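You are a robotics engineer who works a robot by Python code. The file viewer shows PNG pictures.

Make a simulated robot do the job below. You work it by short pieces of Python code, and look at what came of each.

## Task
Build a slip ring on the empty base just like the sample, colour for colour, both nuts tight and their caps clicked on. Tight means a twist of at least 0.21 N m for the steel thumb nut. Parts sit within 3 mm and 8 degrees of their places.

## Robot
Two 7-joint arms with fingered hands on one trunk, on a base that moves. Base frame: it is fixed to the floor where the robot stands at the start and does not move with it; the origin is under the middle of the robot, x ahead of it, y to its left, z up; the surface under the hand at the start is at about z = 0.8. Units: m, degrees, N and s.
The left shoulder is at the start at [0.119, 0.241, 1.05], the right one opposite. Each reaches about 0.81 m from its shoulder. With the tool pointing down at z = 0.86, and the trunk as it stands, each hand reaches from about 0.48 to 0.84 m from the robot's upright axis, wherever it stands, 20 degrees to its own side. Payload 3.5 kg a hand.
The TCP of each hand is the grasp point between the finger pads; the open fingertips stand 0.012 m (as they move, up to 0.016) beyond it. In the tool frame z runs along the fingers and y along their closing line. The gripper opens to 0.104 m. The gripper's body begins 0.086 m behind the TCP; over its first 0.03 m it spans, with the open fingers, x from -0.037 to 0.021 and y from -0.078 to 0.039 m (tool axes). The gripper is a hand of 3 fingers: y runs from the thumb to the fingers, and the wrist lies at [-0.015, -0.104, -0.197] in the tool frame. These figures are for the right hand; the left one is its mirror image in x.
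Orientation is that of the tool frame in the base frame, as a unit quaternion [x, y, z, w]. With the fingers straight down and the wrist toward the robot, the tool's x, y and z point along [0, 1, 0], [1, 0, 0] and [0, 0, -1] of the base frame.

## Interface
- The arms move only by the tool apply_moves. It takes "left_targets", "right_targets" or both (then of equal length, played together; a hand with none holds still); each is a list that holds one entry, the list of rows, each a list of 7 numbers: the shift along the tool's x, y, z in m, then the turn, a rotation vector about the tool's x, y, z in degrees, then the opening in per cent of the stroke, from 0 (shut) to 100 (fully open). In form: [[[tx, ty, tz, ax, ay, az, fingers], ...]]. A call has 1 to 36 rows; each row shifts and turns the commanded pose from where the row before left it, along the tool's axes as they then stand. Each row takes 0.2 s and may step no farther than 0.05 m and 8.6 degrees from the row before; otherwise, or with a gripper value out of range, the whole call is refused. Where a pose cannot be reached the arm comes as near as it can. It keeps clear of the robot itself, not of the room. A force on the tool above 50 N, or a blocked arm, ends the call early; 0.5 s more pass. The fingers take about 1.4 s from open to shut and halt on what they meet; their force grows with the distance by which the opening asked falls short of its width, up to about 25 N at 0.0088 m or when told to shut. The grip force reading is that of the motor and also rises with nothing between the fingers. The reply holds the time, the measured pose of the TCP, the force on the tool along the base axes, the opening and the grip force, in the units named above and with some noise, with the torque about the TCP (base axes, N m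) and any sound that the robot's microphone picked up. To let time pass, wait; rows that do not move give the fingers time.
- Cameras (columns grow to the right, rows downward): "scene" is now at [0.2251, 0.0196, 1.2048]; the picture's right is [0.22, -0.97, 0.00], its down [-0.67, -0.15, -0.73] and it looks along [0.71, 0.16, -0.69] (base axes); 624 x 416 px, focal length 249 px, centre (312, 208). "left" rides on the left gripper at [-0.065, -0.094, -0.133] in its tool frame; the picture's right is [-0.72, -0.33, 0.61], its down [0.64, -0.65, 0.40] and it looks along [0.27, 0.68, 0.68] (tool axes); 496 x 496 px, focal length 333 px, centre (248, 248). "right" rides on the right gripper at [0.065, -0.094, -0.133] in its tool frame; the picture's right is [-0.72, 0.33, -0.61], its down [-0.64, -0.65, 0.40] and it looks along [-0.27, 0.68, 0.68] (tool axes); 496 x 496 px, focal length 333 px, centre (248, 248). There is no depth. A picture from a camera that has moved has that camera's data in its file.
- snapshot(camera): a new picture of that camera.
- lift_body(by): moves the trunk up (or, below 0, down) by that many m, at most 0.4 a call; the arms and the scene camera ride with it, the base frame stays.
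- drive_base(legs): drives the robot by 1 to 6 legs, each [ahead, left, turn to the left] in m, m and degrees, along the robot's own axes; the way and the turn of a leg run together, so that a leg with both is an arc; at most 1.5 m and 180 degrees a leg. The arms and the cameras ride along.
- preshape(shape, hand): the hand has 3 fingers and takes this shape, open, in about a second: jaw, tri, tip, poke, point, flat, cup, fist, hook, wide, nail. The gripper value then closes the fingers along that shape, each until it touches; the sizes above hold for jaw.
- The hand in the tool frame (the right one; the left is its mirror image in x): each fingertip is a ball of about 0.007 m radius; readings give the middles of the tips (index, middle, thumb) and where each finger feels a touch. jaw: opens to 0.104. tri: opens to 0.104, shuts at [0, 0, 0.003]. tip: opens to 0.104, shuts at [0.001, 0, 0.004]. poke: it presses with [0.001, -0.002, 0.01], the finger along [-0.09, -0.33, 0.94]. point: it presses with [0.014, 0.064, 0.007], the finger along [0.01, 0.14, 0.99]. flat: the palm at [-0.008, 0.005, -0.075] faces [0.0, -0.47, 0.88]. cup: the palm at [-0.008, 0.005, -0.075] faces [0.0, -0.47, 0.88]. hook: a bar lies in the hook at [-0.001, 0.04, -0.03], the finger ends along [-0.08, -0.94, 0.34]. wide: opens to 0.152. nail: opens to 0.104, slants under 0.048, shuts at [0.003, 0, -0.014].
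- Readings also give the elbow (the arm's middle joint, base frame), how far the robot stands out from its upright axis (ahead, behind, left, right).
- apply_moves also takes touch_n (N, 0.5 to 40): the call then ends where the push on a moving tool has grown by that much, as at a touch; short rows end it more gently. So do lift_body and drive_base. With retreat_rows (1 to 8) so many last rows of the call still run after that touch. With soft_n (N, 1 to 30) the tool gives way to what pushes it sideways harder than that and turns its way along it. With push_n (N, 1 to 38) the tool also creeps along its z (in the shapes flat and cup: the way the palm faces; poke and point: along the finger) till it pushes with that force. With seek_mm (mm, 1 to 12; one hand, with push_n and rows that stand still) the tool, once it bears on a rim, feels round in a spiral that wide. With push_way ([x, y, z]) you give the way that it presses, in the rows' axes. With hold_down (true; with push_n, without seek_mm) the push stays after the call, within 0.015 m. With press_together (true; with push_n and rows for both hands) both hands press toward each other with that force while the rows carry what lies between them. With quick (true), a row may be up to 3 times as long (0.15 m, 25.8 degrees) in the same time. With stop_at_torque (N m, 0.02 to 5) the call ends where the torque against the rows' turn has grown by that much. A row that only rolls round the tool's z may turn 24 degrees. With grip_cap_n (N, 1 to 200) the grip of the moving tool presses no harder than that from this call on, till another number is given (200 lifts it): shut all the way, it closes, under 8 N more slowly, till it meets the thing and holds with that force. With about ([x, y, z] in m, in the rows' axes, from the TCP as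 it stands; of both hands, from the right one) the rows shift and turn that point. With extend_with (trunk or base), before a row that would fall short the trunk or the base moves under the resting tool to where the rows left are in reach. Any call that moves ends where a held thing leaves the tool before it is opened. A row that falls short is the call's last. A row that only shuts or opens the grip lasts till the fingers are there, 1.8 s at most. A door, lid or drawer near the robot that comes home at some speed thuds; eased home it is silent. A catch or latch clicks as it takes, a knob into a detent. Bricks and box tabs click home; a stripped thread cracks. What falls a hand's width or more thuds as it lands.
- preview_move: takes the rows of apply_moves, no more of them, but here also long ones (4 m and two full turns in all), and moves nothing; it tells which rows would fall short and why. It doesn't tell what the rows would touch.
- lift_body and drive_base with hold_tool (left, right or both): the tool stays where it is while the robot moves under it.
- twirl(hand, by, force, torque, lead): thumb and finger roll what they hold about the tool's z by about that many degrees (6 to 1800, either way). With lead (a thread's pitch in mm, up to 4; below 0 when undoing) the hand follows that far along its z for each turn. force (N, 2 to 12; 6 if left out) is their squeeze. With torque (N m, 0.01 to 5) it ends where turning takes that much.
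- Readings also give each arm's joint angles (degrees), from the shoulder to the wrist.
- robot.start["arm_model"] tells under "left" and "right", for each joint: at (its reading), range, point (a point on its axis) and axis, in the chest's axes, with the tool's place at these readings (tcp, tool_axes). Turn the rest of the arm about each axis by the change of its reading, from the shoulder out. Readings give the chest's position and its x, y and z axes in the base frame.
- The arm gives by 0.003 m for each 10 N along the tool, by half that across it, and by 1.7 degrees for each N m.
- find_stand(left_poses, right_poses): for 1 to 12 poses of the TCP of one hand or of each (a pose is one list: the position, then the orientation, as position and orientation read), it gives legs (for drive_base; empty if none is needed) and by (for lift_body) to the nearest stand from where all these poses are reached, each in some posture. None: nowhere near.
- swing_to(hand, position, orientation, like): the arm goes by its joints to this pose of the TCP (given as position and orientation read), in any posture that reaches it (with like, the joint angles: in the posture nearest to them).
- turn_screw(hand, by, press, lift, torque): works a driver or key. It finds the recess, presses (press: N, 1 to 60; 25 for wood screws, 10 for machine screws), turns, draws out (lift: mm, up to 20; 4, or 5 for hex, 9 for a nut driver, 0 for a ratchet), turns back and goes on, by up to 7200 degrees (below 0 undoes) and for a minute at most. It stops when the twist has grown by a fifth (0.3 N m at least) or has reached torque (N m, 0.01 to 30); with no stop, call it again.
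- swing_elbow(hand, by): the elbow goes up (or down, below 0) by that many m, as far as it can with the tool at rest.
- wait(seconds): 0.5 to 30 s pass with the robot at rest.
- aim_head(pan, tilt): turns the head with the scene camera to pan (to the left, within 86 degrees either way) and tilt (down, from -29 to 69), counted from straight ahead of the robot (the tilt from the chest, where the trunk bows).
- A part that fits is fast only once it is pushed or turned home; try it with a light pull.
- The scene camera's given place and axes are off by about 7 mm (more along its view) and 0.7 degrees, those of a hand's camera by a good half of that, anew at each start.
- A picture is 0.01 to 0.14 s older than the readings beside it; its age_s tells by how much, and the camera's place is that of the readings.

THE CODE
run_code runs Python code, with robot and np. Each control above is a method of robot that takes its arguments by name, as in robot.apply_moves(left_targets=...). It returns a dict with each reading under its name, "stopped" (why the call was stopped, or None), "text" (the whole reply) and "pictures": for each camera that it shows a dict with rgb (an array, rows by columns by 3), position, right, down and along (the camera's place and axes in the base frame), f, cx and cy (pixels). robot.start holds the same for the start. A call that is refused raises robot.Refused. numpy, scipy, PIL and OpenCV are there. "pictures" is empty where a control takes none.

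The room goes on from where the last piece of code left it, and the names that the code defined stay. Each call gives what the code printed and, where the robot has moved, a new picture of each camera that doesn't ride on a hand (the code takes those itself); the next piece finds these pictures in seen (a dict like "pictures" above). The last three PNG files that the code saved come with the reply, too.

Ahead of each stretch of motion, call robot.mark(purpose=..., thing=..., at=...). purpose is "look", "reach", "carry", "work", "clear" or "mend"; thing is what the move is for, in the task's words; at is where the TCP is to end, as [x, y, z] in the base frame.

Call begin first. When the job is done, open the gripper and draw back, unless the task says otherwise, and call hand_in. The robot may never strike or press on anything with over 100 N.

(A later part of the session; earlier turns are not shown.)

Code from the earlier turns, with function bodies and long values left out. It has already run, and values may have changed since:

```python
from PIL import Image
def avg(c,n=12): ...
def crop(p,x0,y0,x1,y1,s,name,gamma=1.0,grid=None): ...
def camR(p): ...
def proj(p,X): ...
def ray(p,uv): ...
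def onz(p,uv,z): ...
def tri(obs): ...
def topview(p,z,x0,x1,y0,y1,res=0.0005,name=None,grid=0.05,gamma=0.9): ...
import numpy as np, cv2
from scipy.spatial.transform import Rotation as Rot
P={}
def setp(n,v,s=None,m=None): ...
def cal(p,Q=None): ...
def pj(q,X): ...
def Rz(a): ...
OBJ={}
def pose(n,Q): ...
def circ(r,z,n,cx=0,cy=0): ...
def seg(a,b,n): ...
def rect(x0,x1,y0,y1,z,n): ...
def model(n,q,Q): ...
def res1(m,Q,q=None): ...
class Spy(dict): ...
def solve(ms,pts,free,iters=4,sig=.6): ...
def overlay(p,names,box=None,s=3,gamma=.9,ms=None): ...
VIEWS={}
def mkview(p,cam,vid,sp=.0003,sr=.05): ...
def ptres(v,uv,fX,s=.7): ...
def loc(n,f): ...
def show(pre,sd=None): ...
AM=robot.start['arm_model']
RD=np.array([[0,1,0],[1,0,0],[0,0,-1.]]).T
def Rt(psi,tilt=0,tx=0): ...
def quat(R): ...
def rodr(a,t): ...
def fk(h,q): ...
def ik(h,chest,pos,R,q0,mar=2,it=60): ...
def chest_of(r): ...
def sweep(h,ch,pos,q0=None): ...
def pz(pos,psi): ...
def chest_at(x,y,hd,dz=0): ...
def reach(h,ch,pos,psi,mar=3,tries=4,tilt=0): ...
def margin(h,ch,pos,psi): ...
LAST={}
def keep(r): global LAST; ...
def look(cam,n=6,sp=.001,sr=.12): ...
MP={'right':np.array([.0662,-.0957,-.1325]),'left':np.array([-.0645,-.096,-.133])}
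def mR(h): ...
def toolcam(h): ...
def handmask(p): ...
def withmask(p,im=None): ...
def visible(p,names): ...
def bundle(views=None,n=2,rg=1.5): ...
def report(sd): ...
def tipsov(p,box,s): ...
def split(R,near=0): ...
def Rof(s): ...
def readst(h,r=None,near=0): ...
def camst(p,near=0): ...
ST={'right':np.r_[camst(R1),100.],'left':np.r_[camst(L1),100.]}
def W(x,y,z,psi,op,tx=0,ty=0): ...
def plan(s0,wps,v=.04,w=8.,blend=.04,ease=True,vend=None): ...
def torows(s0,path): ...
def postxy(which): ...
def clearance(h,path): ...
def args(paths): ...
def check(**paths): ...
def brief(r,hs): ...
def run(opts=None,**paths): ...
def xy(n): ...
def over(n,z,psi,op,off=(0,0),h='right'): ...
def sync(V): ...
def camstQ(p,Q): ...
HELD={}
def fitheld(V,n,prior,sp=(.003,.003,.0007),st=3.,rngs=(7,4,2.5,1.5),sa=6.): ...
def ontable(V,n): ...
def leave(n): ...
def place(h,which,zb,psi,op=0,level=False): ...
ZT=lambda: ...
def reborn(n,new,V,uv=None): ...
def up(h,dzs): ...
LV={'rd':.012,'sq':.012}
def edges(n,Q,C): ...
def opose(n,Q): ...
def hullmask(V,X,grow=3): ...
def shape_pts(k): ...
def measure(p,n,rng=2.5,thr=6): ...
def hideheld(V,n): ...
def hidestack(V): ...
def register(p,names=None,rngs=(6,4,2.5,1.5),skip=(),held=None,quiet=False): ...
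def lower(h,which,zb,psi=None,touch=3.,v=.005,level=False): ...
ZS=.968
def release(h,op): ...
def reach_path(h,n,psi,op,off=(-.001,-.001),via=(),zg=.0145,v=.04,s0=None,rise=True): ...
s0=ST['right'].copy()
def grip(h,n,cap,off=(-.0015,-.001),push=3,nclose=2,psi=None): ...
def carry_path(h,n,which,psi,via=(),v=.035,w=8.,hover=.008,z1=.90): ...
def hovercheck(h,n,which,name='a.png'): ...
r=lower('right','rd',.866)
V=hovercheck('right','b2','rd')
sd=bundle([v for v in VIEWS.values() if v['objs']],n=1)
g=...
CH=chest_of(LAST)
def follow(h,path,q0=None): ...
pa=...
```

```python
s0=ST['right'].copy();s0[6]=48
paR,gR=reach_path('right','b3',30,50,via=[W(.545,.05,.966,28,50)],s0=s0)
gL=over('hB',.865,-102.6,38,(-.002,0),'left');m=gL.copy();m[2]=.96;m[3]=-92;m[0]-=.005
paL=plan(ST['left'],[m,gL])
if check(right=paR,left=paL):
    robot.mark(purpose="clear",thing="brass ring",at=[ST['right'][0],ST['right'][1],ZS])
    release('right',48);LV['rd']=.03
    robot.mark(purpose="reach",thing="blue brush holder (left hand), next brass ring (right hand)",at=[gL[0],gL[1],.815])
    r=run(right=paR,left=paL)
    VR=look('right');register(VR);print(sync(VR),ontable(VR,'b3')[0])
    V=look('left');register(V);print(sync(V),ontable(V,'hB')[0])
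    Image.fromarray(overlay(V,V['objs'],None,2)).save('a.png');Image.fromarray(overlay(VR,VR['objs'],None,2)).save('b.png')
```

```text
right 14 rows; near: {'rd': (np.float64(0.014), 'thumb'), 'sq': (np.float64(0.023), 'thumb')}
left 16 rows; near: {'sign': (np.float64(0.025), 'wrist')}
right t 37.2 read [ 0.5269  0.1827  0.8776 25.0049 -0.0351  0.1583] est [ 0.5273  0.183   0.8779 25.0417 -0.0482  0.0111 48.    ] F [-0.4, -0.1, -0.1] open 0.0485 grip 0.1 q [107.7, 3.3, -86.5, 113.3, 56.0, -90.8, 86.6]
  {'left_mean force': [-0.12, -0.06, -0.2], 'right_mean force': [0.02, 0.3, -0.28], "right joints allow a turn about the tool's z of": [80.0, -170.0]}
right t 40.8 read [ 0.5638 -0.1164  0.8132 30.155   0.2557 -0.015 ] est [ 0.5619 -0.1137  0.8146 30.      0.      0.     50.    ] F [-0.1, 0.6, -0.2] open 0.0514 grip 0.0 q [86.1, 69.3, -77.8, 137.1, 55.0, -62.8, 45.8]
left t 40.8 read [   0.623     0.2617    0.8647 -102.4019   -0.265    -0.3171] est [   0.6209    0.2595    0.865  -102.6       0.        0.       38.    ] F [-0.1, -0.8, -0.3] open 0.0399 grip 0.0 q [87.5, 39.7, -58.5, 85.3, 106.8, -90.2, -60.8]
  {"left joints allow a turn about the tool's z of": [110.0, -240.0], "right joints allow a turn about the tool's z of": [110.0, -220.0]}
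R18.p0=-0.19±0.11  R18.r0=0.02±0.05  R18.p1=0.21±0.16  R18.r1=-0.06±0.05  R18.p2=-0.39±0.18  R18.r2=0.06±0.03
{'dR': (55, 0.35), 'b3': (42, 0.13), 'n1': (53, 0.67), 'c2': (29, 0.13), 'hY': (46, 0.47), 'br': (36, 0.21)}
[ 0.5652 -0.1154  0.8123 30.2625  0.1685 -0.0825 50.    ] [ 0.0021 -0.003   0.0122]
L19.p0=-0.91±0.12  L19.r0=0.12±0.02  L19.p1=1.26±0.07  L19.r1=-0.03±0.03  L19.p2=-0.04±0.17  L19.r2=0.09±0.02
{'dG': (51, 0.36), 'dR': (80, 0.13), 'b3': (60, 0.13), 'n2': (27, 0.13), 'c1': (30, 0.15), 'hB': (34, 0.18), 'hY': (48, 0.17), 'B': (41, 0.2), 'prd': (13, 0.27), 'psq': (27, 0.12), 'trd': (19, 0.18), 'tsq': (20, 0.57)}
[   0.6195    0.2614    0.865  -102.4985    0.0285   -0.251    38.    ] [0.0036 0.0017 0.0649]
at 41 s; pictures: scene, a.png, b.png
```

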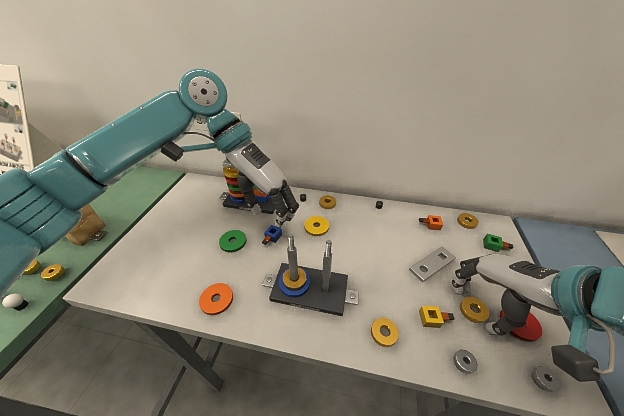

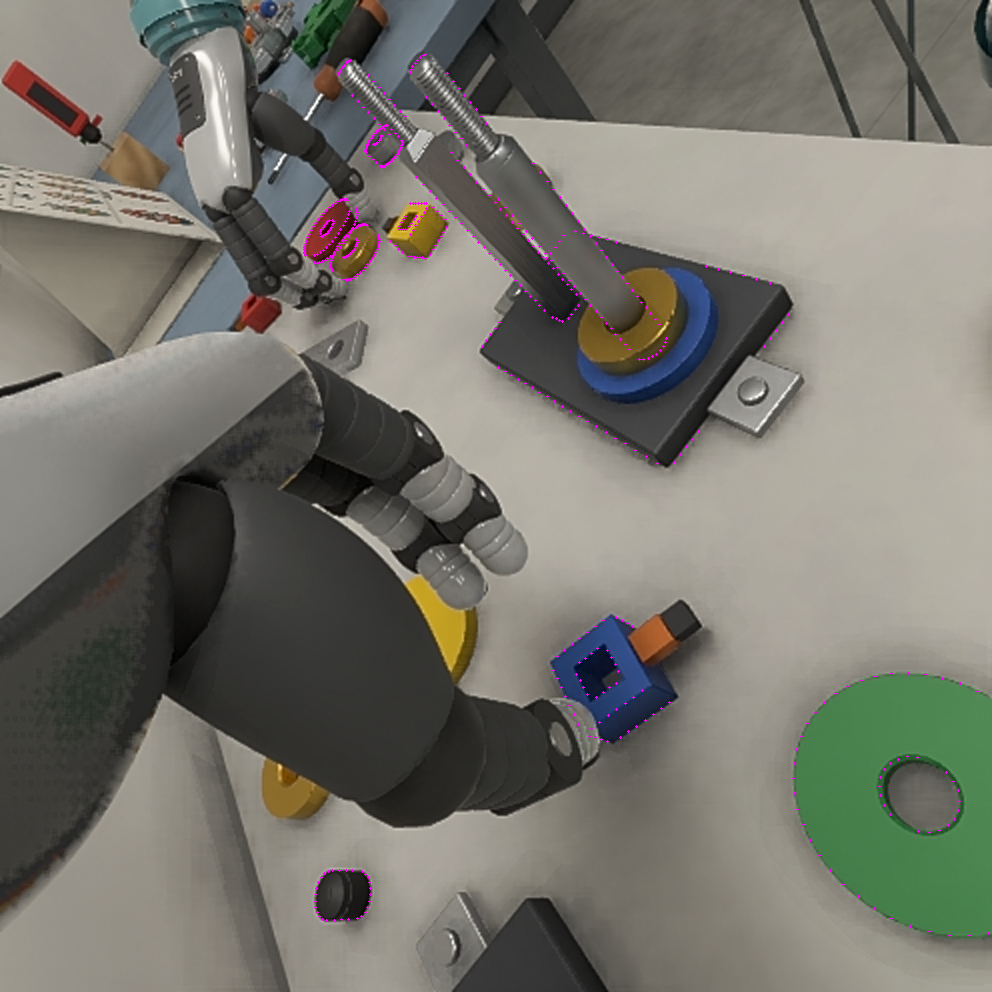

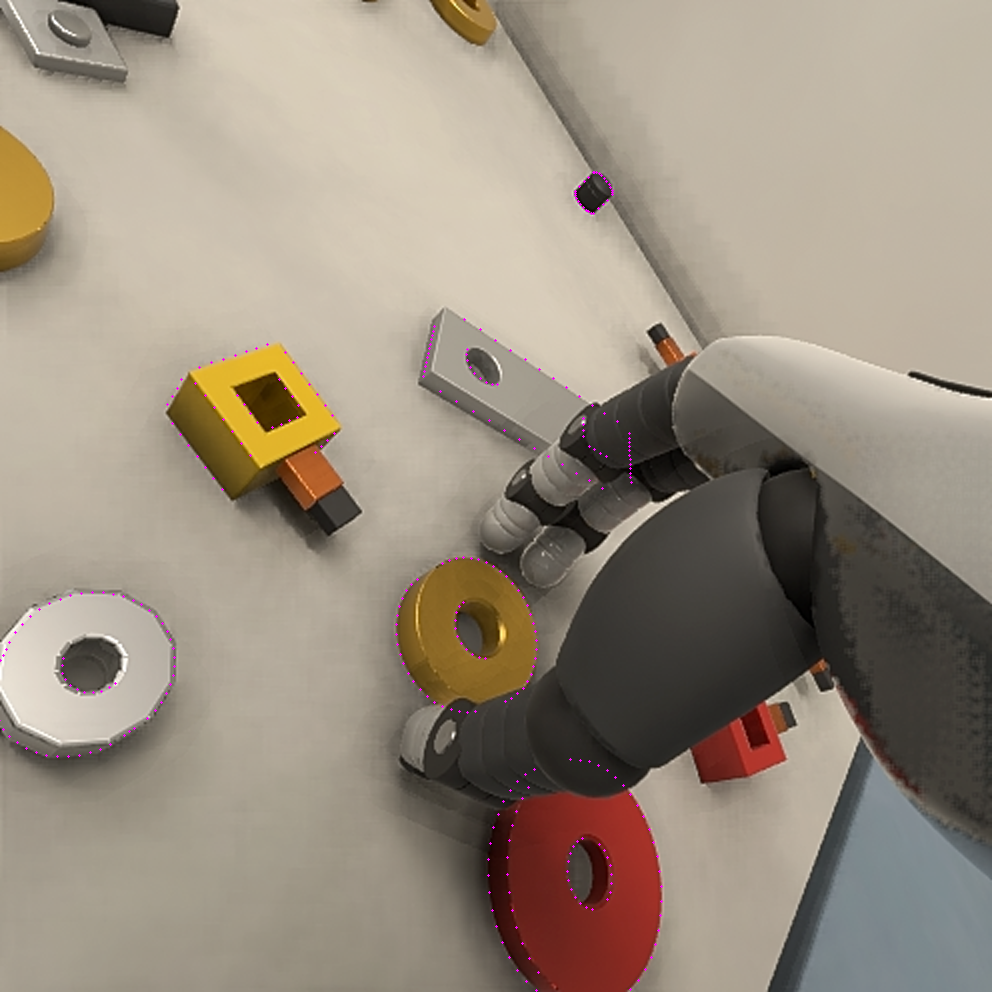

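```python
VL=V
sd=bundle(n=2);report(sd);print(sync(VL),sync(VR));show(['hB','hY','b3'],sd)
def hpsi(n,near):
    a=np.degrees(P[n+'.a'])-90;return a+180*np.round((near-a)/180)
psi=hpsi('hB',-102);g=over('hB',P['zt']+.016,psi,38,(-.002,0),'left');a=g.copy();a[2]=.84
pa=plan(ST['left'],[a,g],v=.02,blend=.01)
r=run(left=pa)
V=look('left');register(V,quiet=True);print(sync(V),ontable(V,'hB')[0])
Image.fromarray(np.hstack([overlay(V,['hB'],(150,200,350,420),4),tipsov(V,(150,200,350,420),4)])).save('a.png')
```

```text
zt=800.08±0.45
scene.p0=6.66±1.19  scene.r0=0.48±0.09  scene.p1=2.44±1.01  scene.r1=0.23±0.12  scene.p2=2.17±1.16  scene.r2=0.04±0.11
left.p0=-0.55±0.82  left.r0=0.19±0.10  left.p1=-0.63±0.85  left.r1=0.06±0.10  left.p2=4.84±0.89  left.r2=0.11±0.10
right.p0=-3.40±0.72  right.r0=0.59±0.08  right.p1=2.63±0.75  right.r1=0.50±0.06  right.p2=-4.92±0.69  right.r2=0.20±0.08
disc.R=26.87±0.05  disc.r=7.78±0.04  disc.h=7.31±0.07  brass.R=19.78±0.04  brass.r=8.08±0.04  brass.h=9.69±0.07  nut.R=12.76±0.06  nut.r=4.73±0.07  nut.h=14.13±0.25  cap.R=7.72±0.04  cap.h=12.84±0.10
holder.a=12.95±0.04  holder.b=6.29±0.05  holder.h=17.72±0.08  bridge.a=44.96±0.14  bridge.b=14.55±0.11  bridge.h=8.23±0.19  bridge.r=8.27±0.14  bridge.s=7.38±0.16
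base.a=35.58±0.08  base.b=61.70±0.11  base.h=11.21±0.15  post.d=54.09±0.11  post.H=137.61±0.36  post.rt=2.86±0.25  post.o=-0.07±0.07  post.R=6.95±0.05  post.s=5.82±0.02  post.r=3.81±0.05  post.Hs=102.00
B.x=527.15±0.74  B.y=152.24±0.75  B.a=3.34±0.12
[   0.6202    0.2602    0.8649 -102.5234   -0.0454   -0.2664   38.    ] [ 0.5649 -0.1155  0.8125 30.2238  0.1984 -0.008  50.    ]
b3.x=561.44±0.98  b3.y=-115.86±0.92  hB.x=622.85±0.75  hB.y=258.23±0.76  hY.x=528.50±0.90  hY.y=-45.94±0.86  hB.a=-192.63±0.43  hY.a=-77.62±0.46
left t 42.3 read [   0.6209    0.2583    0.8174 -102.4019    0.265     0.3171] est [   0.6209    0.2587    0.8161 -102.6305    0.        0.       38.    ] F [0.7, 0.4, 0.6] open 0.0399 grip 0.2 q [82.6, 39.1, -59.7, 84.4, 103.8, -86.9, -63.9]
  {"left joints allow a turn about the tool's z of": [120.0, -210.0]}
{'dG': (53, 0.26), 'dR': (77, 0.22), 'b3': (60, 0.11), 'n2': (27, 0.4), 'c1': (18, 0.23), 'hR': (37, 0.34), 'hY': (48, 0.23), 'B': (39, 0.38), 'prd': (14, 0.0), 'psq': (21, 0.12)}
[   0.6204    0.2578    0.8169 -102.4321    0.2778    0.2867   38.    ] [ 0.0024 -0.0009  0.0168]
at 42 s; pictures: scene, a.png
```

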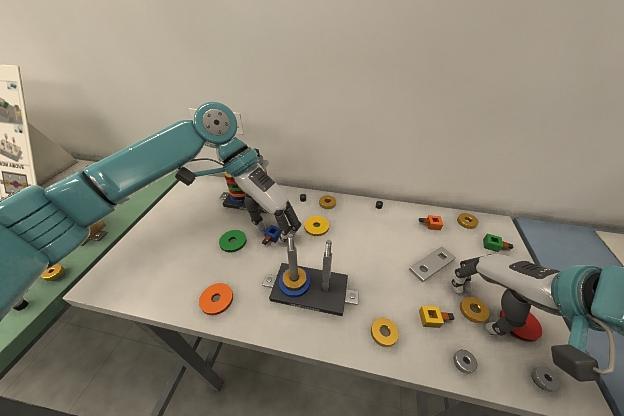

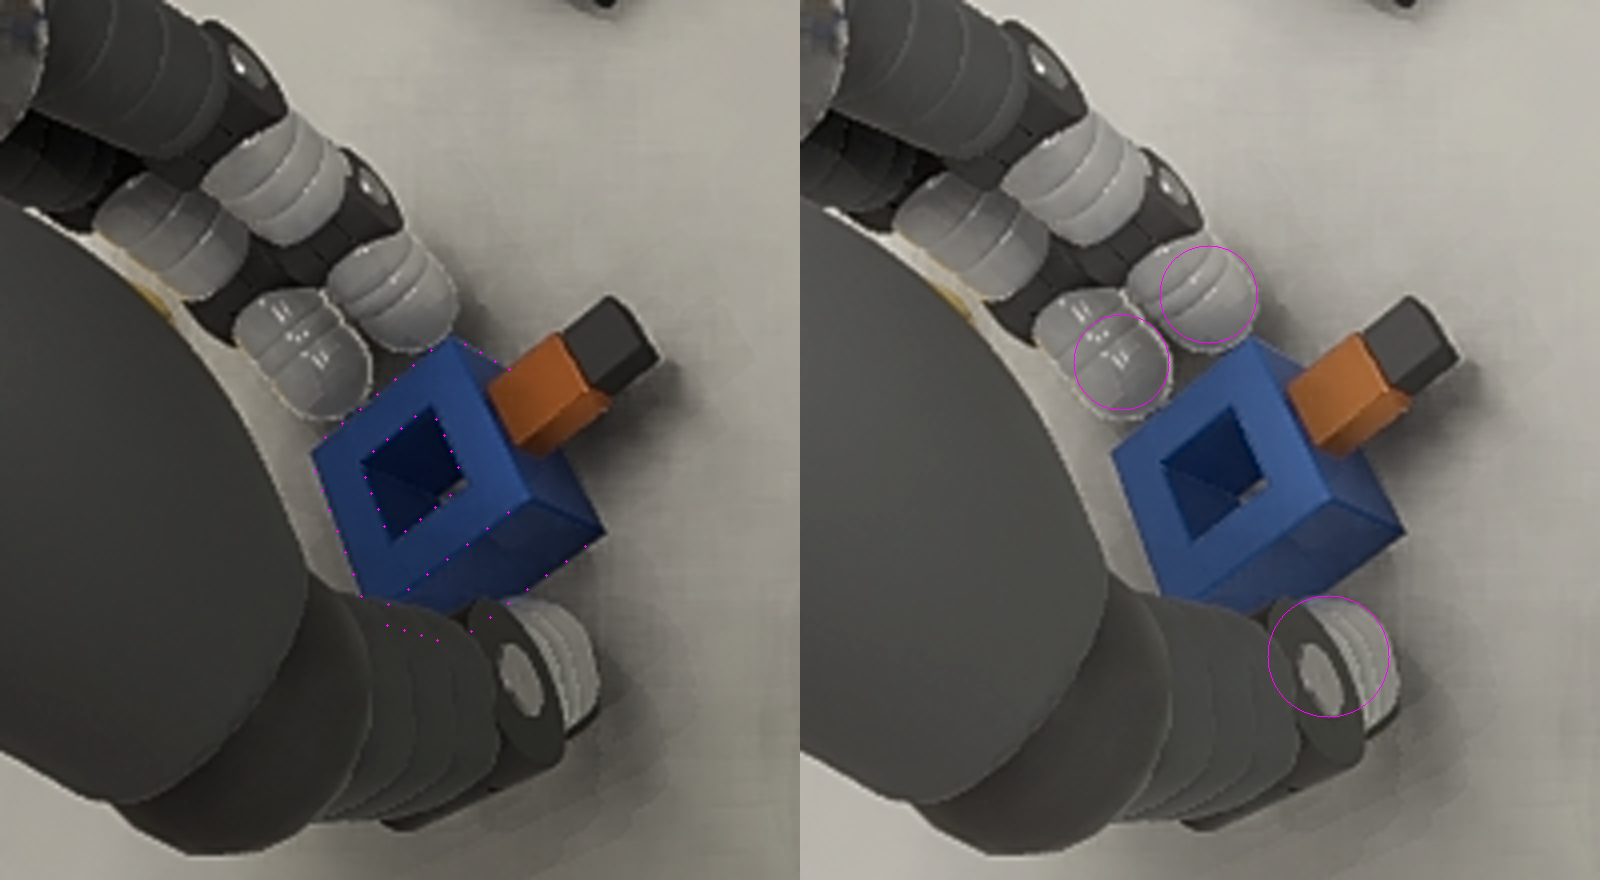

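```python
def griph(h,n,cap=10,z=.0148,off=(-.002,-.0005)):
    s=ST[h];g=over(n,P['zt']+z,hpsi(n,s[3]),s[6],off,h);c=g.copy();c[6]=0
    r=run(dict(grip_cap_n=cap),**{h:np.array([g,c])})
    V=look(h);register(V,skip=(n,),quiet=True);sync(V)
    HELD[h]=fitheld(V,n,ontable(V,n),sp=(.003,.003,.0003),st=1,sa=8)
    Image.fromarray(overlay(V,['H'],(150,200,350,420),4)).save('b.png')
    return r,V
def fpsi(h,near):
    c,M=HELD[h];a=split(Rt(0)@M@RD)[0];ps=np.degrees(P['B.a'])+90-a;return ps+360*np.round((near-ps)/360)
r,V=griph('left','hB');print(r['left_fingertips'],fpsi('left',-176))
```

```text
left t 43.8 read [   0.6223    0.2594    0.8156 -102.8575   -0.2148    0.1395] est [   0.6208    0.2582    0.8149 -102.6305    0.        0.        0.    ] F [-0.8, 0.2, 0.6] open 0.0222 grip 9.2 q [82.3, 39.0, -59.5, 83.9, 104.0, -86.9, -65.0]
  {'left_touch': [[-0.0063, 0.0105, 0.0037], [0.0104, 0.0111, 0.0047], [-0.0012, -0.0141, 0.0028]], "left joints allow a turn about the tool's z of": [120.0, -210.0]}
{'dG': (53, 0.29), 'dR': (76, 0.14), 'b3': (60, 0.13), 'n2': (28, 0.28), 'c1': (20, 0.23), 'hR': (33, 0.34), 'hY': (48, 0.22), 'B': (40, 0.25), 'prd': (13, 0.12), 'psq': (20, 0.11)}
H.x=623.34±0.39  H.y=260.84±0.54  H.z=800.08±0.30  H.a=165.42±2.69  H.tx=-0.04±0.99  H.ty=0.01±0.98
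held in tool mm [ 1.8 -3.3 15.5] edges 7 res 0.15
[[-0.0065, 0.0158, 0.004], [0.0113, 0.0174, 0.0039], [0.0004, -0.021, 0.0024]] -175.00757186171515
at 44 s; pictures: scene, b.png
```

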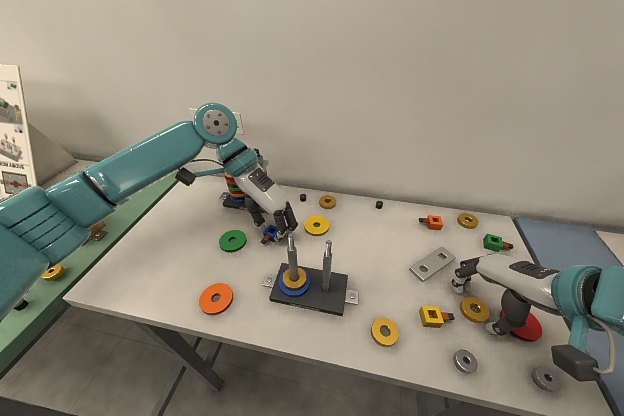

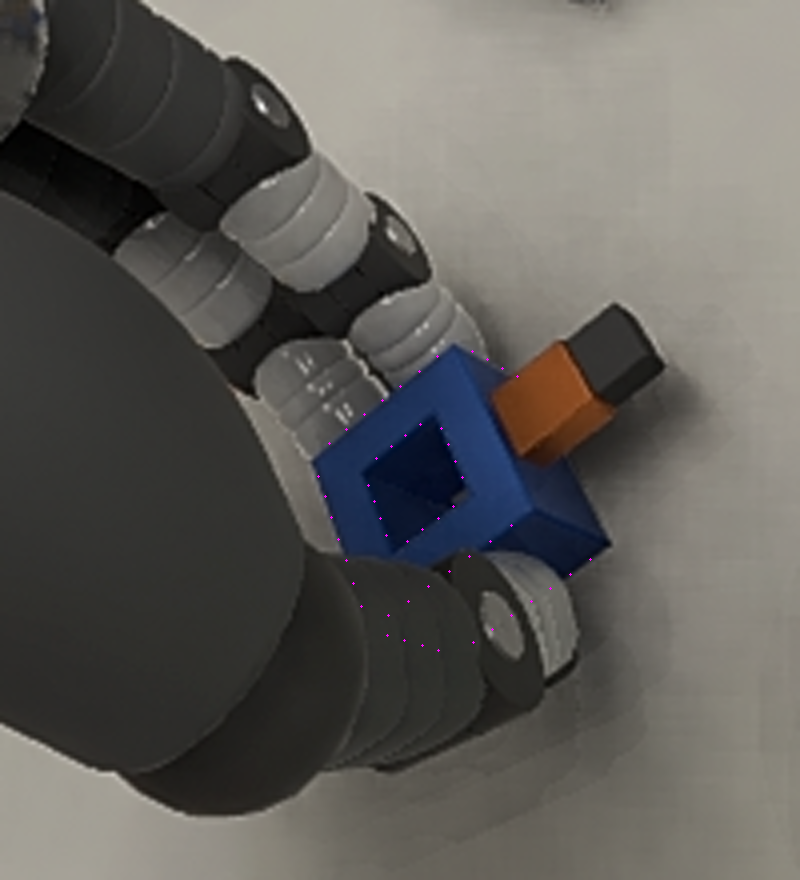

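```python
q=cal(V);t,M=pose('H',P)
def px(x,y): return (150+x/4-.5,200+y/4-.5)
for nm,uv in [('cu tl',px(493,392)),('cu tr',px(561,341)),('cu br',px(588,404)),('cu bl',px(521,456)),('k1',px(612,303)),('k2',px(640,358)),('k3',px(590,395))]:
    print(nm,np.round((onz(q,uv,t[2]+.0165)-t)@M*1000,1),np.round((onz(q,uv,t[2]+.0155)-t)@M*1000,1))
for nm,uv,y in [('cu bot',px(545,464),.005),('cu bot2',px(611,413),.005),('k bot',px(664,368),.0045),('k2',px(640,358),.0045),('cu br',px(588,404),.005)]:
    d=ray(q,uv)@M;o=(q['position']-t)@M;y=-y if o[1]<0 else y;print(nm,np.round((o+d*(y-o[1])/d[1])*1000,1))
```

```text
cu tl [14.1  4.2 16.5] [13.7  4.9 15.5]
cu tr [25.   4.1 16.5] [24.7  4.8 15.5]
cu br [24.3 -5.3 16.5] [24.  -4.7 15.5]
cu bl [13.9 -5.5 16.5] [13.5 -4.9 15.5]
k1 [32.9  3.9 16.5] [32.6  4.6 15.5]
k2 [32.5 -4.5 16.5] [32.2 -3.9 15.5]
k3 [25.1 -4.5 16.5] [24.7 -3.8 15.5]
cu bot [14.1 -5.  11.1]
cu bot2 [24.7 -5.  11.5]
k bot [33.1 -4.5 11.7]
k2 [32.5 -4.5 16.4]
cu br [24.2 -5.  16. ]
at 44 s; pictures: none, as the robot has not moved
```

```python
for k,v in {'holder.L':.033,'holder.wc':.005,'holder.wk':.0043,'holder.z1':.016,'holder.z0':.0113}.items(): setp(k,v,.0007)
_edges1=edges
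def edges(n,Q,C):
    X,T,Wt=_edges1(n,Q,C)
    if OBJ[n]!='holder': return X,T,Wt
    E=[(X,T,Wt)];a=Q['holder.a'];z0,z1=Q['holder.z0'],Q['holder.z1'];L=Q['holder.L'];h=Q['holder.h']
    def free(X):   # not hidden by the holder's own block
        t=np.linspace(.01,.25,40)[None,:,None];Y=X[:,None]+(C-X)[:,None]*t
        return ~((np.abs(Y[...,0])<a+.001)&(np.abs(Y[...,1])<a+.001)&(Y[...,2]<h+.001)).any(1)
    for x0,x1,w,m in((.015,.0235,Q['holder.wc'],5),(.0255,.0325,Q['holder.wk'],4)):
        for s in(1,-1):
            near=s*(C[1]-s*w)>0
            Xs,Ts=seg((x0,s*w,z0 if near else z1),(x1,s*w,z0 if near else z1),m);E.append((Xs,Ts,free(Xs)*.8))
    near=C[0]>L;w=Q['holder.wk'];Xs,Ts=seg((L,-w,z0 if near else z1),(L,w,z0 if near else z1),4);E.append((Xs,Ts,free(Xs)*.8))
    for s in(1,-1):
        Xs,Ts=seg((a,s*.0075,0),(a,s*.0125,0),3);E.append((Xs,Ts,np.full(3,1.*(C[0]>a and s*C[1]>0))))
    return [np.concatenate(z) for z in zip(*E)]
def thumbmask(p):
    h=p['cam'];q=toolcam(h);m=np.zeros((496,496),np.uint8);th=np.array(p['rd'][h+'_fingertips'])[2]
    ps=[th,th*[1,.7,1]+[0,-.014,-.035],[0,-.036+.1*th[1],-.085]];rs=[.010,.014,.025]
    for i in range(2):
        for t in np.linspace(0,1,14):
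            X=np.array(ps[i])*(1-t)+np.array(ps[i+1])*t;r=rs[i]*(1-t)+rs[i+1]*t;d=(X-q['position'])@q['R'][:,2];u=pj(q,X)
            cv2.circle(m,(int(u[0]),int(u[1])),int(r/d*333*1.02),1,-1)
    im=cv2.GaussianBlur(p['rgb'],(3,3),0).astype(float);sat=(im.max(2)-im.min(2))/(im.max(2)+8)
    return cv2.dilate(((m>0)&(sat<.33)).astype(np.uint8),np.ones((5,5),np.uint8))>0
_fitheld0=fitheld
def fitheld(V,n,prior,**kw):
    m0=V['mask']
    if OBJ[n] in('holder',): V['mask']=thumbmask(V)
    if OBJ[n] in('holder',): kw.setdefault('rngs',(5,3,2,1.5))
    try: return _fitheld0(V,n,prior,**kw)
    finally: V['mask']=m0
sd=bundle(n=1);show(['holder'],sd);sync(V)
HELD['left']=fitheld(V,'hB',ontable(V,'hB'),sp=(.003,.003,.0003),st=1,sa=8)
Image.fromarray(overlay(V,['H'],(190,250,340,380),7)).save('b.png')
psi=fpsi('left',-176);print(psi)
pa,tgt=carry_path('left','hB','sq',psi,via=[W(.60,.225,.976,-135,0)]);print(np.round(pa,3))
if check(left=pa):
    leave('hB')
    robot.mark(purpose="carry",thing="blue brush holder onto the square post",at=[tgt[0],tgt[1],.88])
    r=run(left=pa);V=hovercheck('left','hB','sq')
```

```text
holder.a=12.96±0.03  holder.b=6.29±0.05  holder.h=17.69±0.07  holder.L=33.03±0.12  holder.wc=5.05±0.11  holder.wk=4.33±0.11  holder.z1=15.19±0.16  holder.z0=10.31±0.20
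H.x=623.30±0.22  H.y=260.74±0.30  H.z=800.10±0.28  H.a=166.43±0.58  H.tx=-0.20±0.71  H.ty=-0.18±0.72
held in tool mm [ 1.6 -3.6 15.1] edges 54 res 0.13
-176.0116944276373
[[   0.621    0.258    0.818 -102.923   -0.199    0.151    0.   ]
 [   0.621    0.258    0.825 -102.923   -0.199    0.151    0.   ]
 [   0.621    0.258    0.837 -102.923   -0.199    0.151    0.   ]
 [   0.621    0.257    0.854 -103.275   -0.065    0.049    0.   ]
 [   0.616    0.25     0.885 -110.007   -0.002    0.001    0.   ]
 [   0.611    0.243    0.913 -117.612    0.       0.       0.   ]
 [   0.606    0.235    0.941 -125.217    0.       0.       0.   ]
 [   0.6      0.225    0.963 -132.822    0.       0.       0.   ]
 [   0.589    0.211    0.973 -140.427    0.       0.       0.   ]
 [   0.576    0.194    0.975 -148.031    0.       0.       0.   ]
 [   0.562    0.175    0.975 -155.636    0.       0.       0.   ]
 [   0.548    0.157    0.975 -163.241    0.       0.       0.   ]
 [   0.534    0.139    0.974 -170.846    0.       0.       0.   ]
 [   0.525    0.127    0.969 -175.778    0.       0.       0.   ]
 [   0.525    0.126    0.961 -176.012    0.       0.       0.   ]]
left 15 rows; near: {'sample': (np.float64(0.012), 'wrist'), 'sign': (np.float64(0.021), 'wrist'), 'rd': (np.float64(0.028), 'fing'), 'sq': (np.float64(0.009), 'thumb')}
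left t 47.4 read [   0.5257    0.1275    0.9604 -175.8658    0.0898   -0.2401] est [   0.5248    0.1262    0.9612 -176.0117    0.        0.        0.    ] F [-0.7, -0.1, 0.4] open 0.0218 grip 10.5 q [117.7, 11.1, -85.7, 77.9, 136.0, -109.3, -101.6]
  {'left_touch': [[-0.0058, 0.0115, 0.004], [0.0105, 0.0104, 0.0031], [-0.0012, -0.0153, 0.0036]], "left joints allow a turn about the tool's z of": [70.0, -300.0]}
{'b1': (30, 0.38), 'n1': (26, 0.25), 'n2': (66, 0.25), 'hY': (70, 0.13), 'B': (37, 0.12), 'psq': (40, 0.12), 'trd': (23, 0.13)}
[   0.5231    0.1271    0.9598 -175.8594    0.0665   -0.249     0.    ]
H.x=526.33±0.45  H.y=125.83±0.31  H.z=944.95±0.48  H.a=94.31±0.61  H.tx=-1.59±0.90  H.ty=-0.14±1.06
held in tool mm [ 1.5 -3.1 14.8] edges 50 res 0.12
hole - post mm [-2.1822  0.914 ] yaw off 0.971552154287366
at 47 s; pictures: scene, b.png, a.png
```

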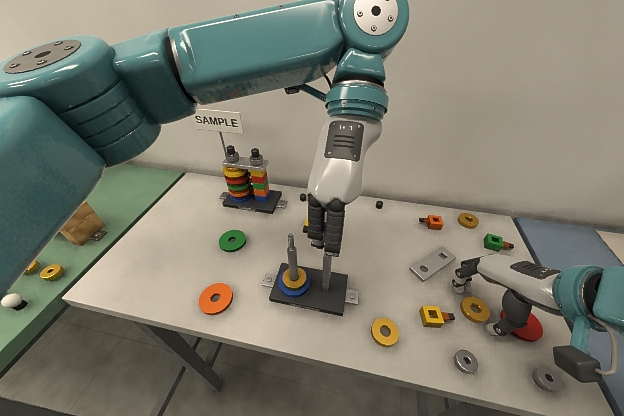

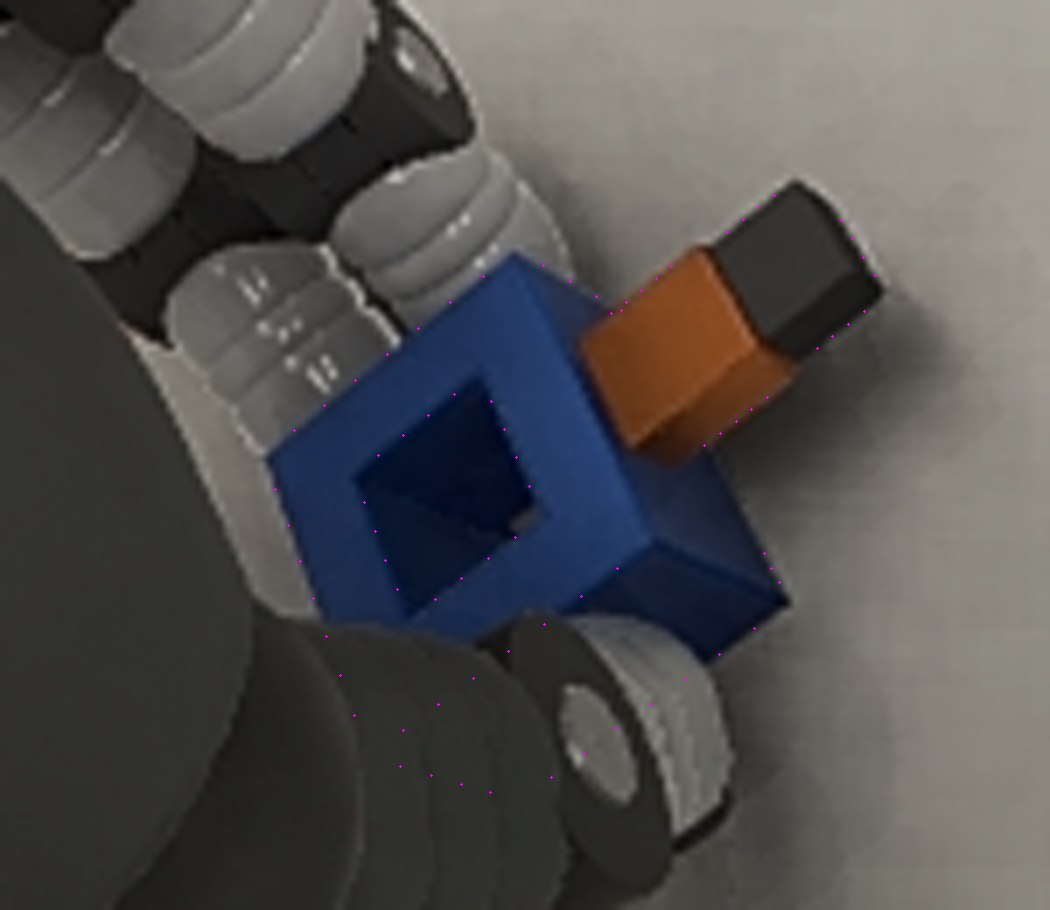

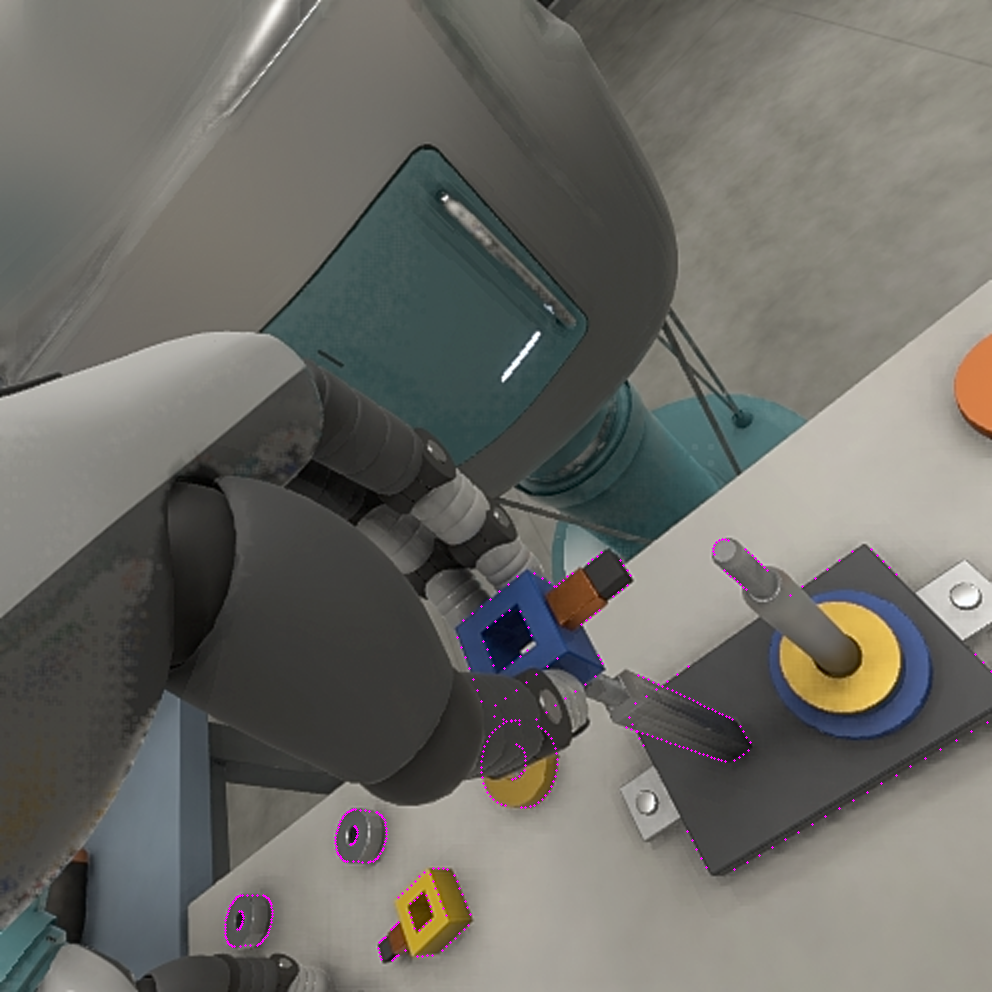

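```python
V['rgb']=avg('left',16)['rgb'];V.pop('sm',None)
Image.fromarray(overlay(V,V['objs']+['H','prd'],(280,250,496,450),6,.6)).save('a.png');show([V['id']])
```

```text
L22.p0=0.09  L22.r0=-0.04  L22.p1=0.67  L22.r1=0.03  L22.p2=-0.84  L22.r2=-0.05
at 47 s; pictures: a.png
```

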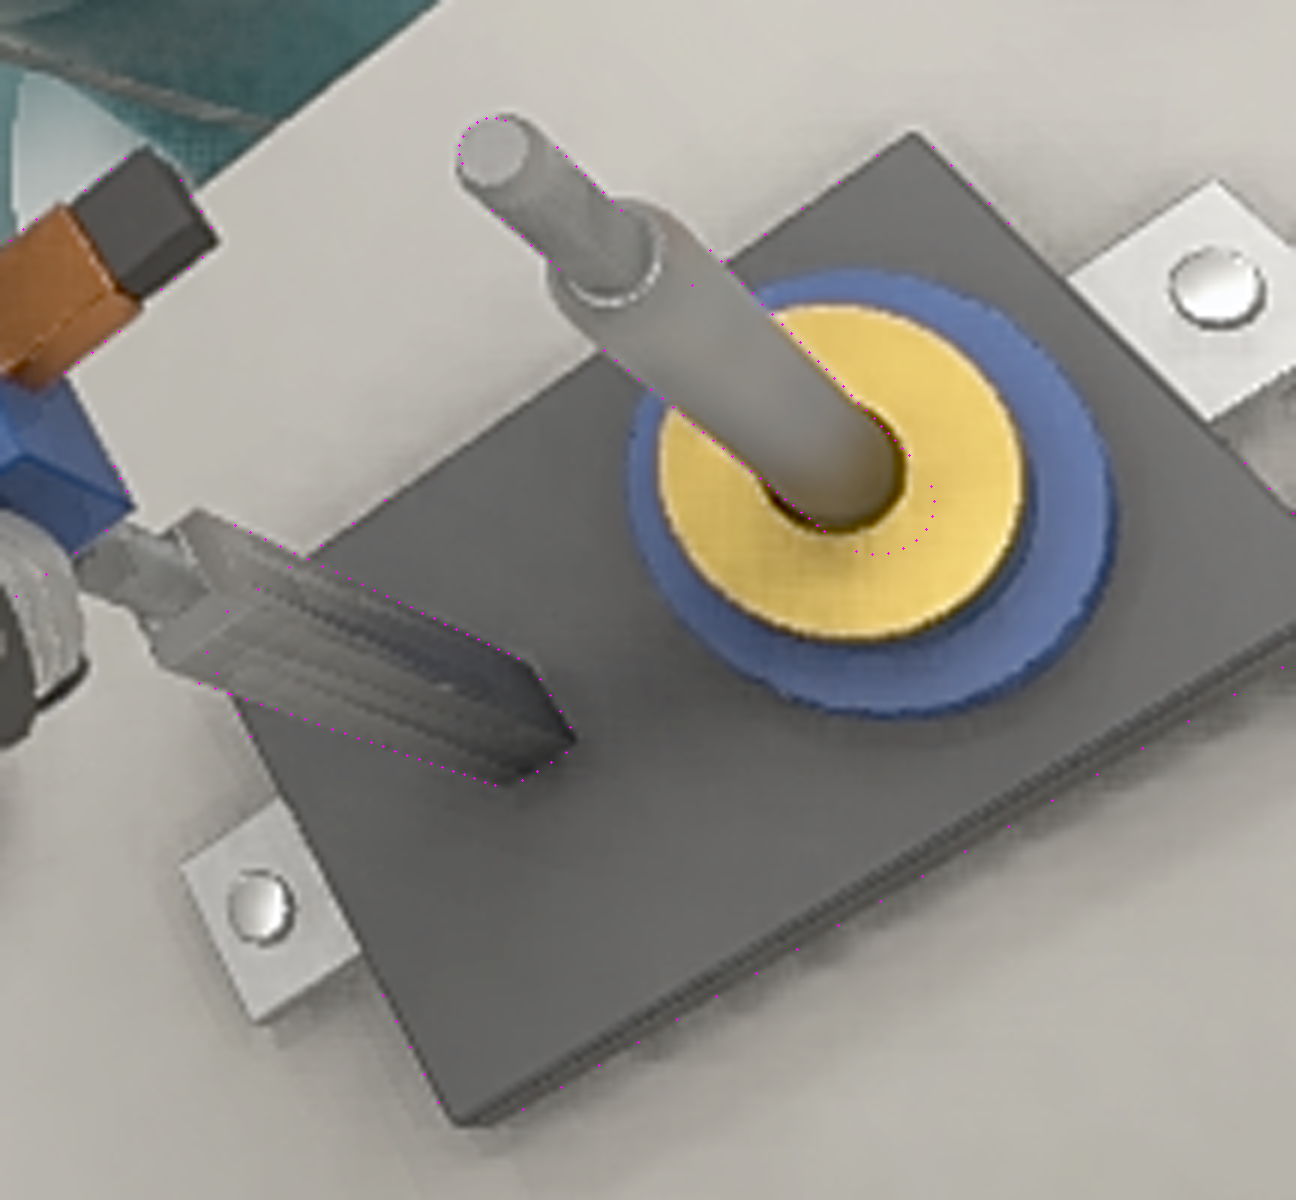

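```python
r=lower('left','sq',.864,psi=fpsi('left',-176))
V=hovercheck('left','hB','sq')
```

```text
17 {'sq': (np.float64(-0.009), 'thumb')}
left t 51.2 read [   0.5296    0.126     0.8805 -176.5139   -0.0884    0.2406] est [   0.5253    0.1262    0.8788 -176.8345    0.        0.        0.    ] F [-0.3, 0.4, 0.1] open 0.0216 grip 10.0 q [108.8, 11.7, -89.4, 80.1, 128.0, -103.8, -106.0]
  {'left_touch': [[-0.0062, 0.0107, 0.0046], [0.011, 0.0113, 0.003], [0.0001, -0.0135, 0.0034]], "left joints allow a turn about the tool's z of": [80.0, -300.0]}
{'n2': (65, 0.36), 'hY': (66, 0.14), 'B': (38, 0.12), 'prd': (14, 0.13), 'psq': (12, 0.13), 'trd': (22, 0.14)}
[   0.5259    0.1265    0.8789 -176.6117   -0.0779    0.2226    0.    ]
H.x=528.75±0.60  H.y=125.08±0.40  H.z=863.99±0.61  H.a=92.38±0.73  H.tx=-0.80±1.13  H.ty=0.36±2.01
held in tool mm [ 1.6 -2.8 14.9] edges 39 res 0.13
hole - post mm [0.235  0.1642] yaw off -0.9590696605031894
at 51 s; pictures: scene, a.png
```

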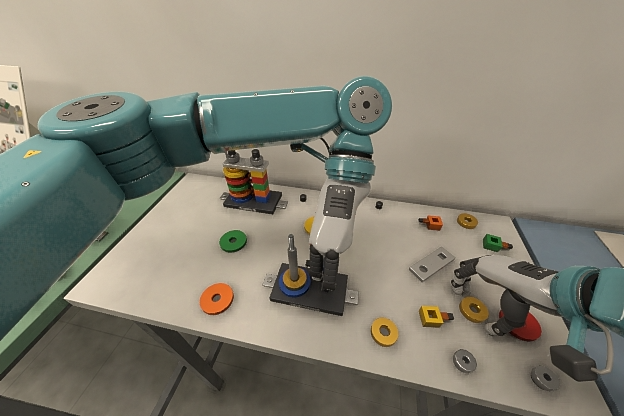

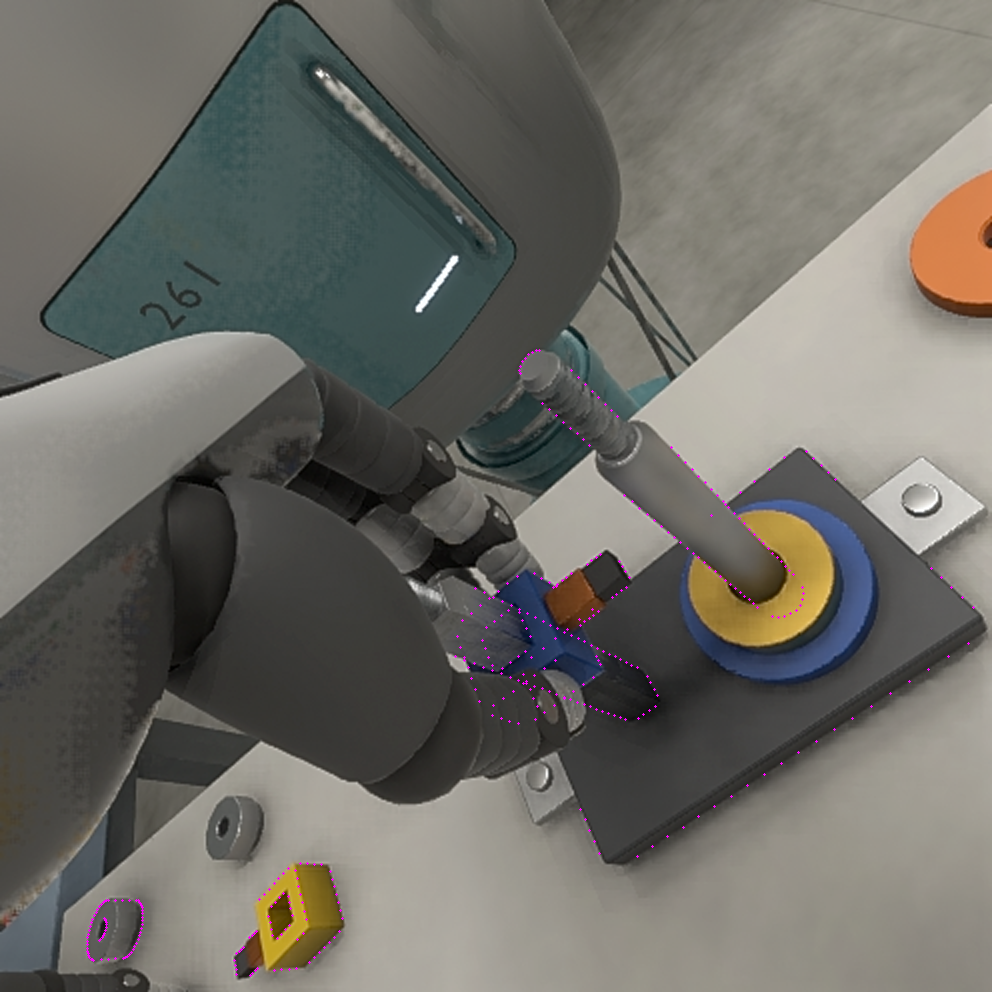

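```python
def remount(apply=True):
    for h in('left','right'):
        d=[];rr=[]
        for v in VIEWS.values():
            if v['cam']==h and 'rd' in v:
                R=Rot.from_quat(v['rd'][h+'_orientation']).as_matrix();d.append(R.T@(v['pos0']-v['rd'][h+'_position']));rr.append(np.degrees(Rot.from_matrix(mR(h).T@R.T@v['R0']).as_rotvec()))
        d=np.array(d);print(h,len(d),d.mean(0),d.std(0),MP[h],np.mean(rr,0))
        if apply: MP[h]=d.mean(0)
remount();sd=bundle(n=1);report(sd);print(sync(V),sync(VR))
s0=ST['left'].copy();s0[6]=36
pa,g=reach_path('left','dO',-80,63,off=(-.001,-.001),via=[W(.49,.235,.972,-115,55)],s0=s0,zg=.017);print(np.round(pa,3))
if check(left=pa):
    robot.mark(purpose="clear",thing="blue brush holder",at=[s0[0],s0[1],ZS])
    release('left',36);LV['sq']=.03
    robot.mark(purpose="reach",thing="orange disc",at=list(g[:3]))
    r=run(left=pa)
    V=look('left');register(V);print(sync(V),ontable(V,'dO')[0])
    Image.fromarray(overlay(V,V['objs'],None,2)).save('a.png')
    crop(avg('scene'),260,225,370,325,8,'b.png',.8)
```

```text
left 6 [-0.065  -0.094  -0.1329] [0.0012 0.0014 0.0007] [-0.0645 -0.096  -0.133 ] [0.0527 0.0658 0.0495]
right 16 [ 0.066  -0.0949 -0.1328] [0.0011 0.001  0.0007] [ 0.0662 -0.0957 -0.1325] [ 0.0625  0.0172 -0.0226]
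zt=799.74±0.45
scene.p0=6.62±1.03  scene.r0=0.48±0.09  scene.p1=2.78±0.91  scene.r1=0.23±0.12  scene.p2=2.20±1.05  scene.r2=0.06±0.11
left.p0=-0.10±0.55  left.r0=0.18±0.08  left.p1=-0.43±0.51  left.r1=0.07±0.07  left.p2=4.79±0.62  left.r2=0.15±0.09
right.p0=-3.68±0.55  right.r0=0.58±0.08  right.p1=2.83±0.51  right.r1=0.49±0.06  right.p2=-4.92±0.53  right.r2=0.21±0.08
disc.R=26.88±0.05  disc.r=7.73±0.03  disc.h=7.31±0.06  brass.R=19.78±0.04  brass.r=8.09±0.04  brass.h=9.71±0.06  nut.R=12.75±0.05  nut.r=4.64±0.07  nut.h=13.96±0.14  cap.R=7.74±0.04  cap.h=12.83±0.09
holder.a=12.96±0.03  holder.b=6.29±0.04  holder.h=17.68±0.07  bridge.a=44.96±0.14  bridge.b=14.52±0.11  bridge.h=8.26±0.18  bridge.r=8.27±0.14  bridge.s=7.37±0.16  holder.L=33.04±0.12  holder.wc=5.10±0.10  holder.wk=4.34±0.10  holder.z1=15.08±0.15  holder.z0=10.23±0.18
base.a=35.65±0.07  base.b=61.69±0.10  base.h=11.14±0.11  post.d=54.06±0.10  post.H=137.92±0.26  post.rt=2.79±0.14  post.o=-0.08±0.06  post.R=6.96±0.04  post.s=5.82±0.02  post.r=3.85±0.04  post.Hs=102.00
B.x=526.94±0.46  B.y=152.21±0.46  B.a=3.34±0.11
[   0.5277    0.1265    0.8793 -176.6091   -0.0525    0.2345    0.    ] [ 0.564  -0.1157  0.8122 30.2348  0.22    0.0086 50.    ]
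[[   0.528    0.127    0.899 -176.609   -0.041    0.185   36.   ]
 [   0.528    0.127    0.938 -176.609   -0.019    0.086   36.   ]
 [   0.525    0.134    0.968 -172.469   -0.002    0.009   37.277]
 [   0.52     0.148    0.972 -164.666    0.       0.      39.683]
 [   0.516    0.161    0.972 -156.862    0.       0.      42.09 ]
 [   0.511    0.175    0.972 -149.059    0.       0.      44.496]
 [   0.506    0.189    0.972 -141.255    0.       0.      46.903]
 [   0.501    0.203    0.972 -133.452    0.       0.      49.31 ]
 [   0.497    0.216    0.972 -125.648    0.       0.      51.714]
 [   0.492    0.23     0.969 -117.845    0.       0.      54.035]
 [   0.487    0.244    0.957 -110.042    0.       0.      56.126]
 [   0.481    0.258    0.933 -102.238    0.       0.      57.917]
 [   0.476    0.272    0.909  -94.435    0.       0.      59.701]
 [   0.47     0.286    0.885  -86.631    0.       0.      61.484]
 [   0.466    0.297    0.852  -80.28     0.       0.      62.936]
 [   0.466    0.298    0.826  -80.       0.       0.      63.   ]
 [   0.466    0.298    0.817  -80.       0.       0.      63.   ]]
left 17 rows; near: {'sq': (np.float64(0.009), 'thumb'), 'rd': (np.float64(0.022), 'thumb')}
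left t 52.6 read [   0.5298    0.1261    0.8806 -176.5139   -0.0884    0.2406] est [   0.5277    0.1265    0.8793 -176.6091   -0.0525    0.2345   36.    ] F [1.1, -0.4, -0.2] open 0.035 grip 0.1 q [108.8, 11.7, -89.3, 80.1, 128.0, -103.8, -106.0]
  {'left_mean force': [-0.2, 0.03, 0.33], 'right_mean force': [-0.14, -0.06, 0.09], "left joints allow a turn about the tool's z of": [80.0, -300.0]}
left t 56.4 read [  0.4681   0.299    0.8156 -80.4822   0.019   -0.2283] est [  0.4658   0.2976   0.8167 -80.       0.       0.      63.    ] F [-0.8, -0.5, 0.0] open 0.0656 grip 0.1 q [106.1, 77.1, -99.4, 131.9, 104.9, -51.5, -36.5]
  {"left joints allow a turn about the tool's z of": [180.0, -30.0]}
L24.p0=0.89±0.13  L24.r0=0.01±0.02  L24.p1=0.45±0.11  L24.r1=-0.04±0.04  L24.p2=-0.04±0.21  L24.r2=-0.05±0.02
{'dO': (61, 0.16), 'dR': (76, 0.25), 'b1': (58, 0.12), 'b3': (58, 0.13), 'n1': (66, 0.25), 'n2': (63, 0.27), 'hG': (16, 0.19), 'hR': (65, 0.36), 'hY': (54, 0.13), 'trd': (16, 0.63), 'tsq': (24, 0.51)}
[  0.4681   0.2976   0.8165 -80.4698   0.1342  -0.1559  63.    ] [-0.0013 -0.0014  0.0167]
at 56 s; pictures: scene, a.png, b.png
```

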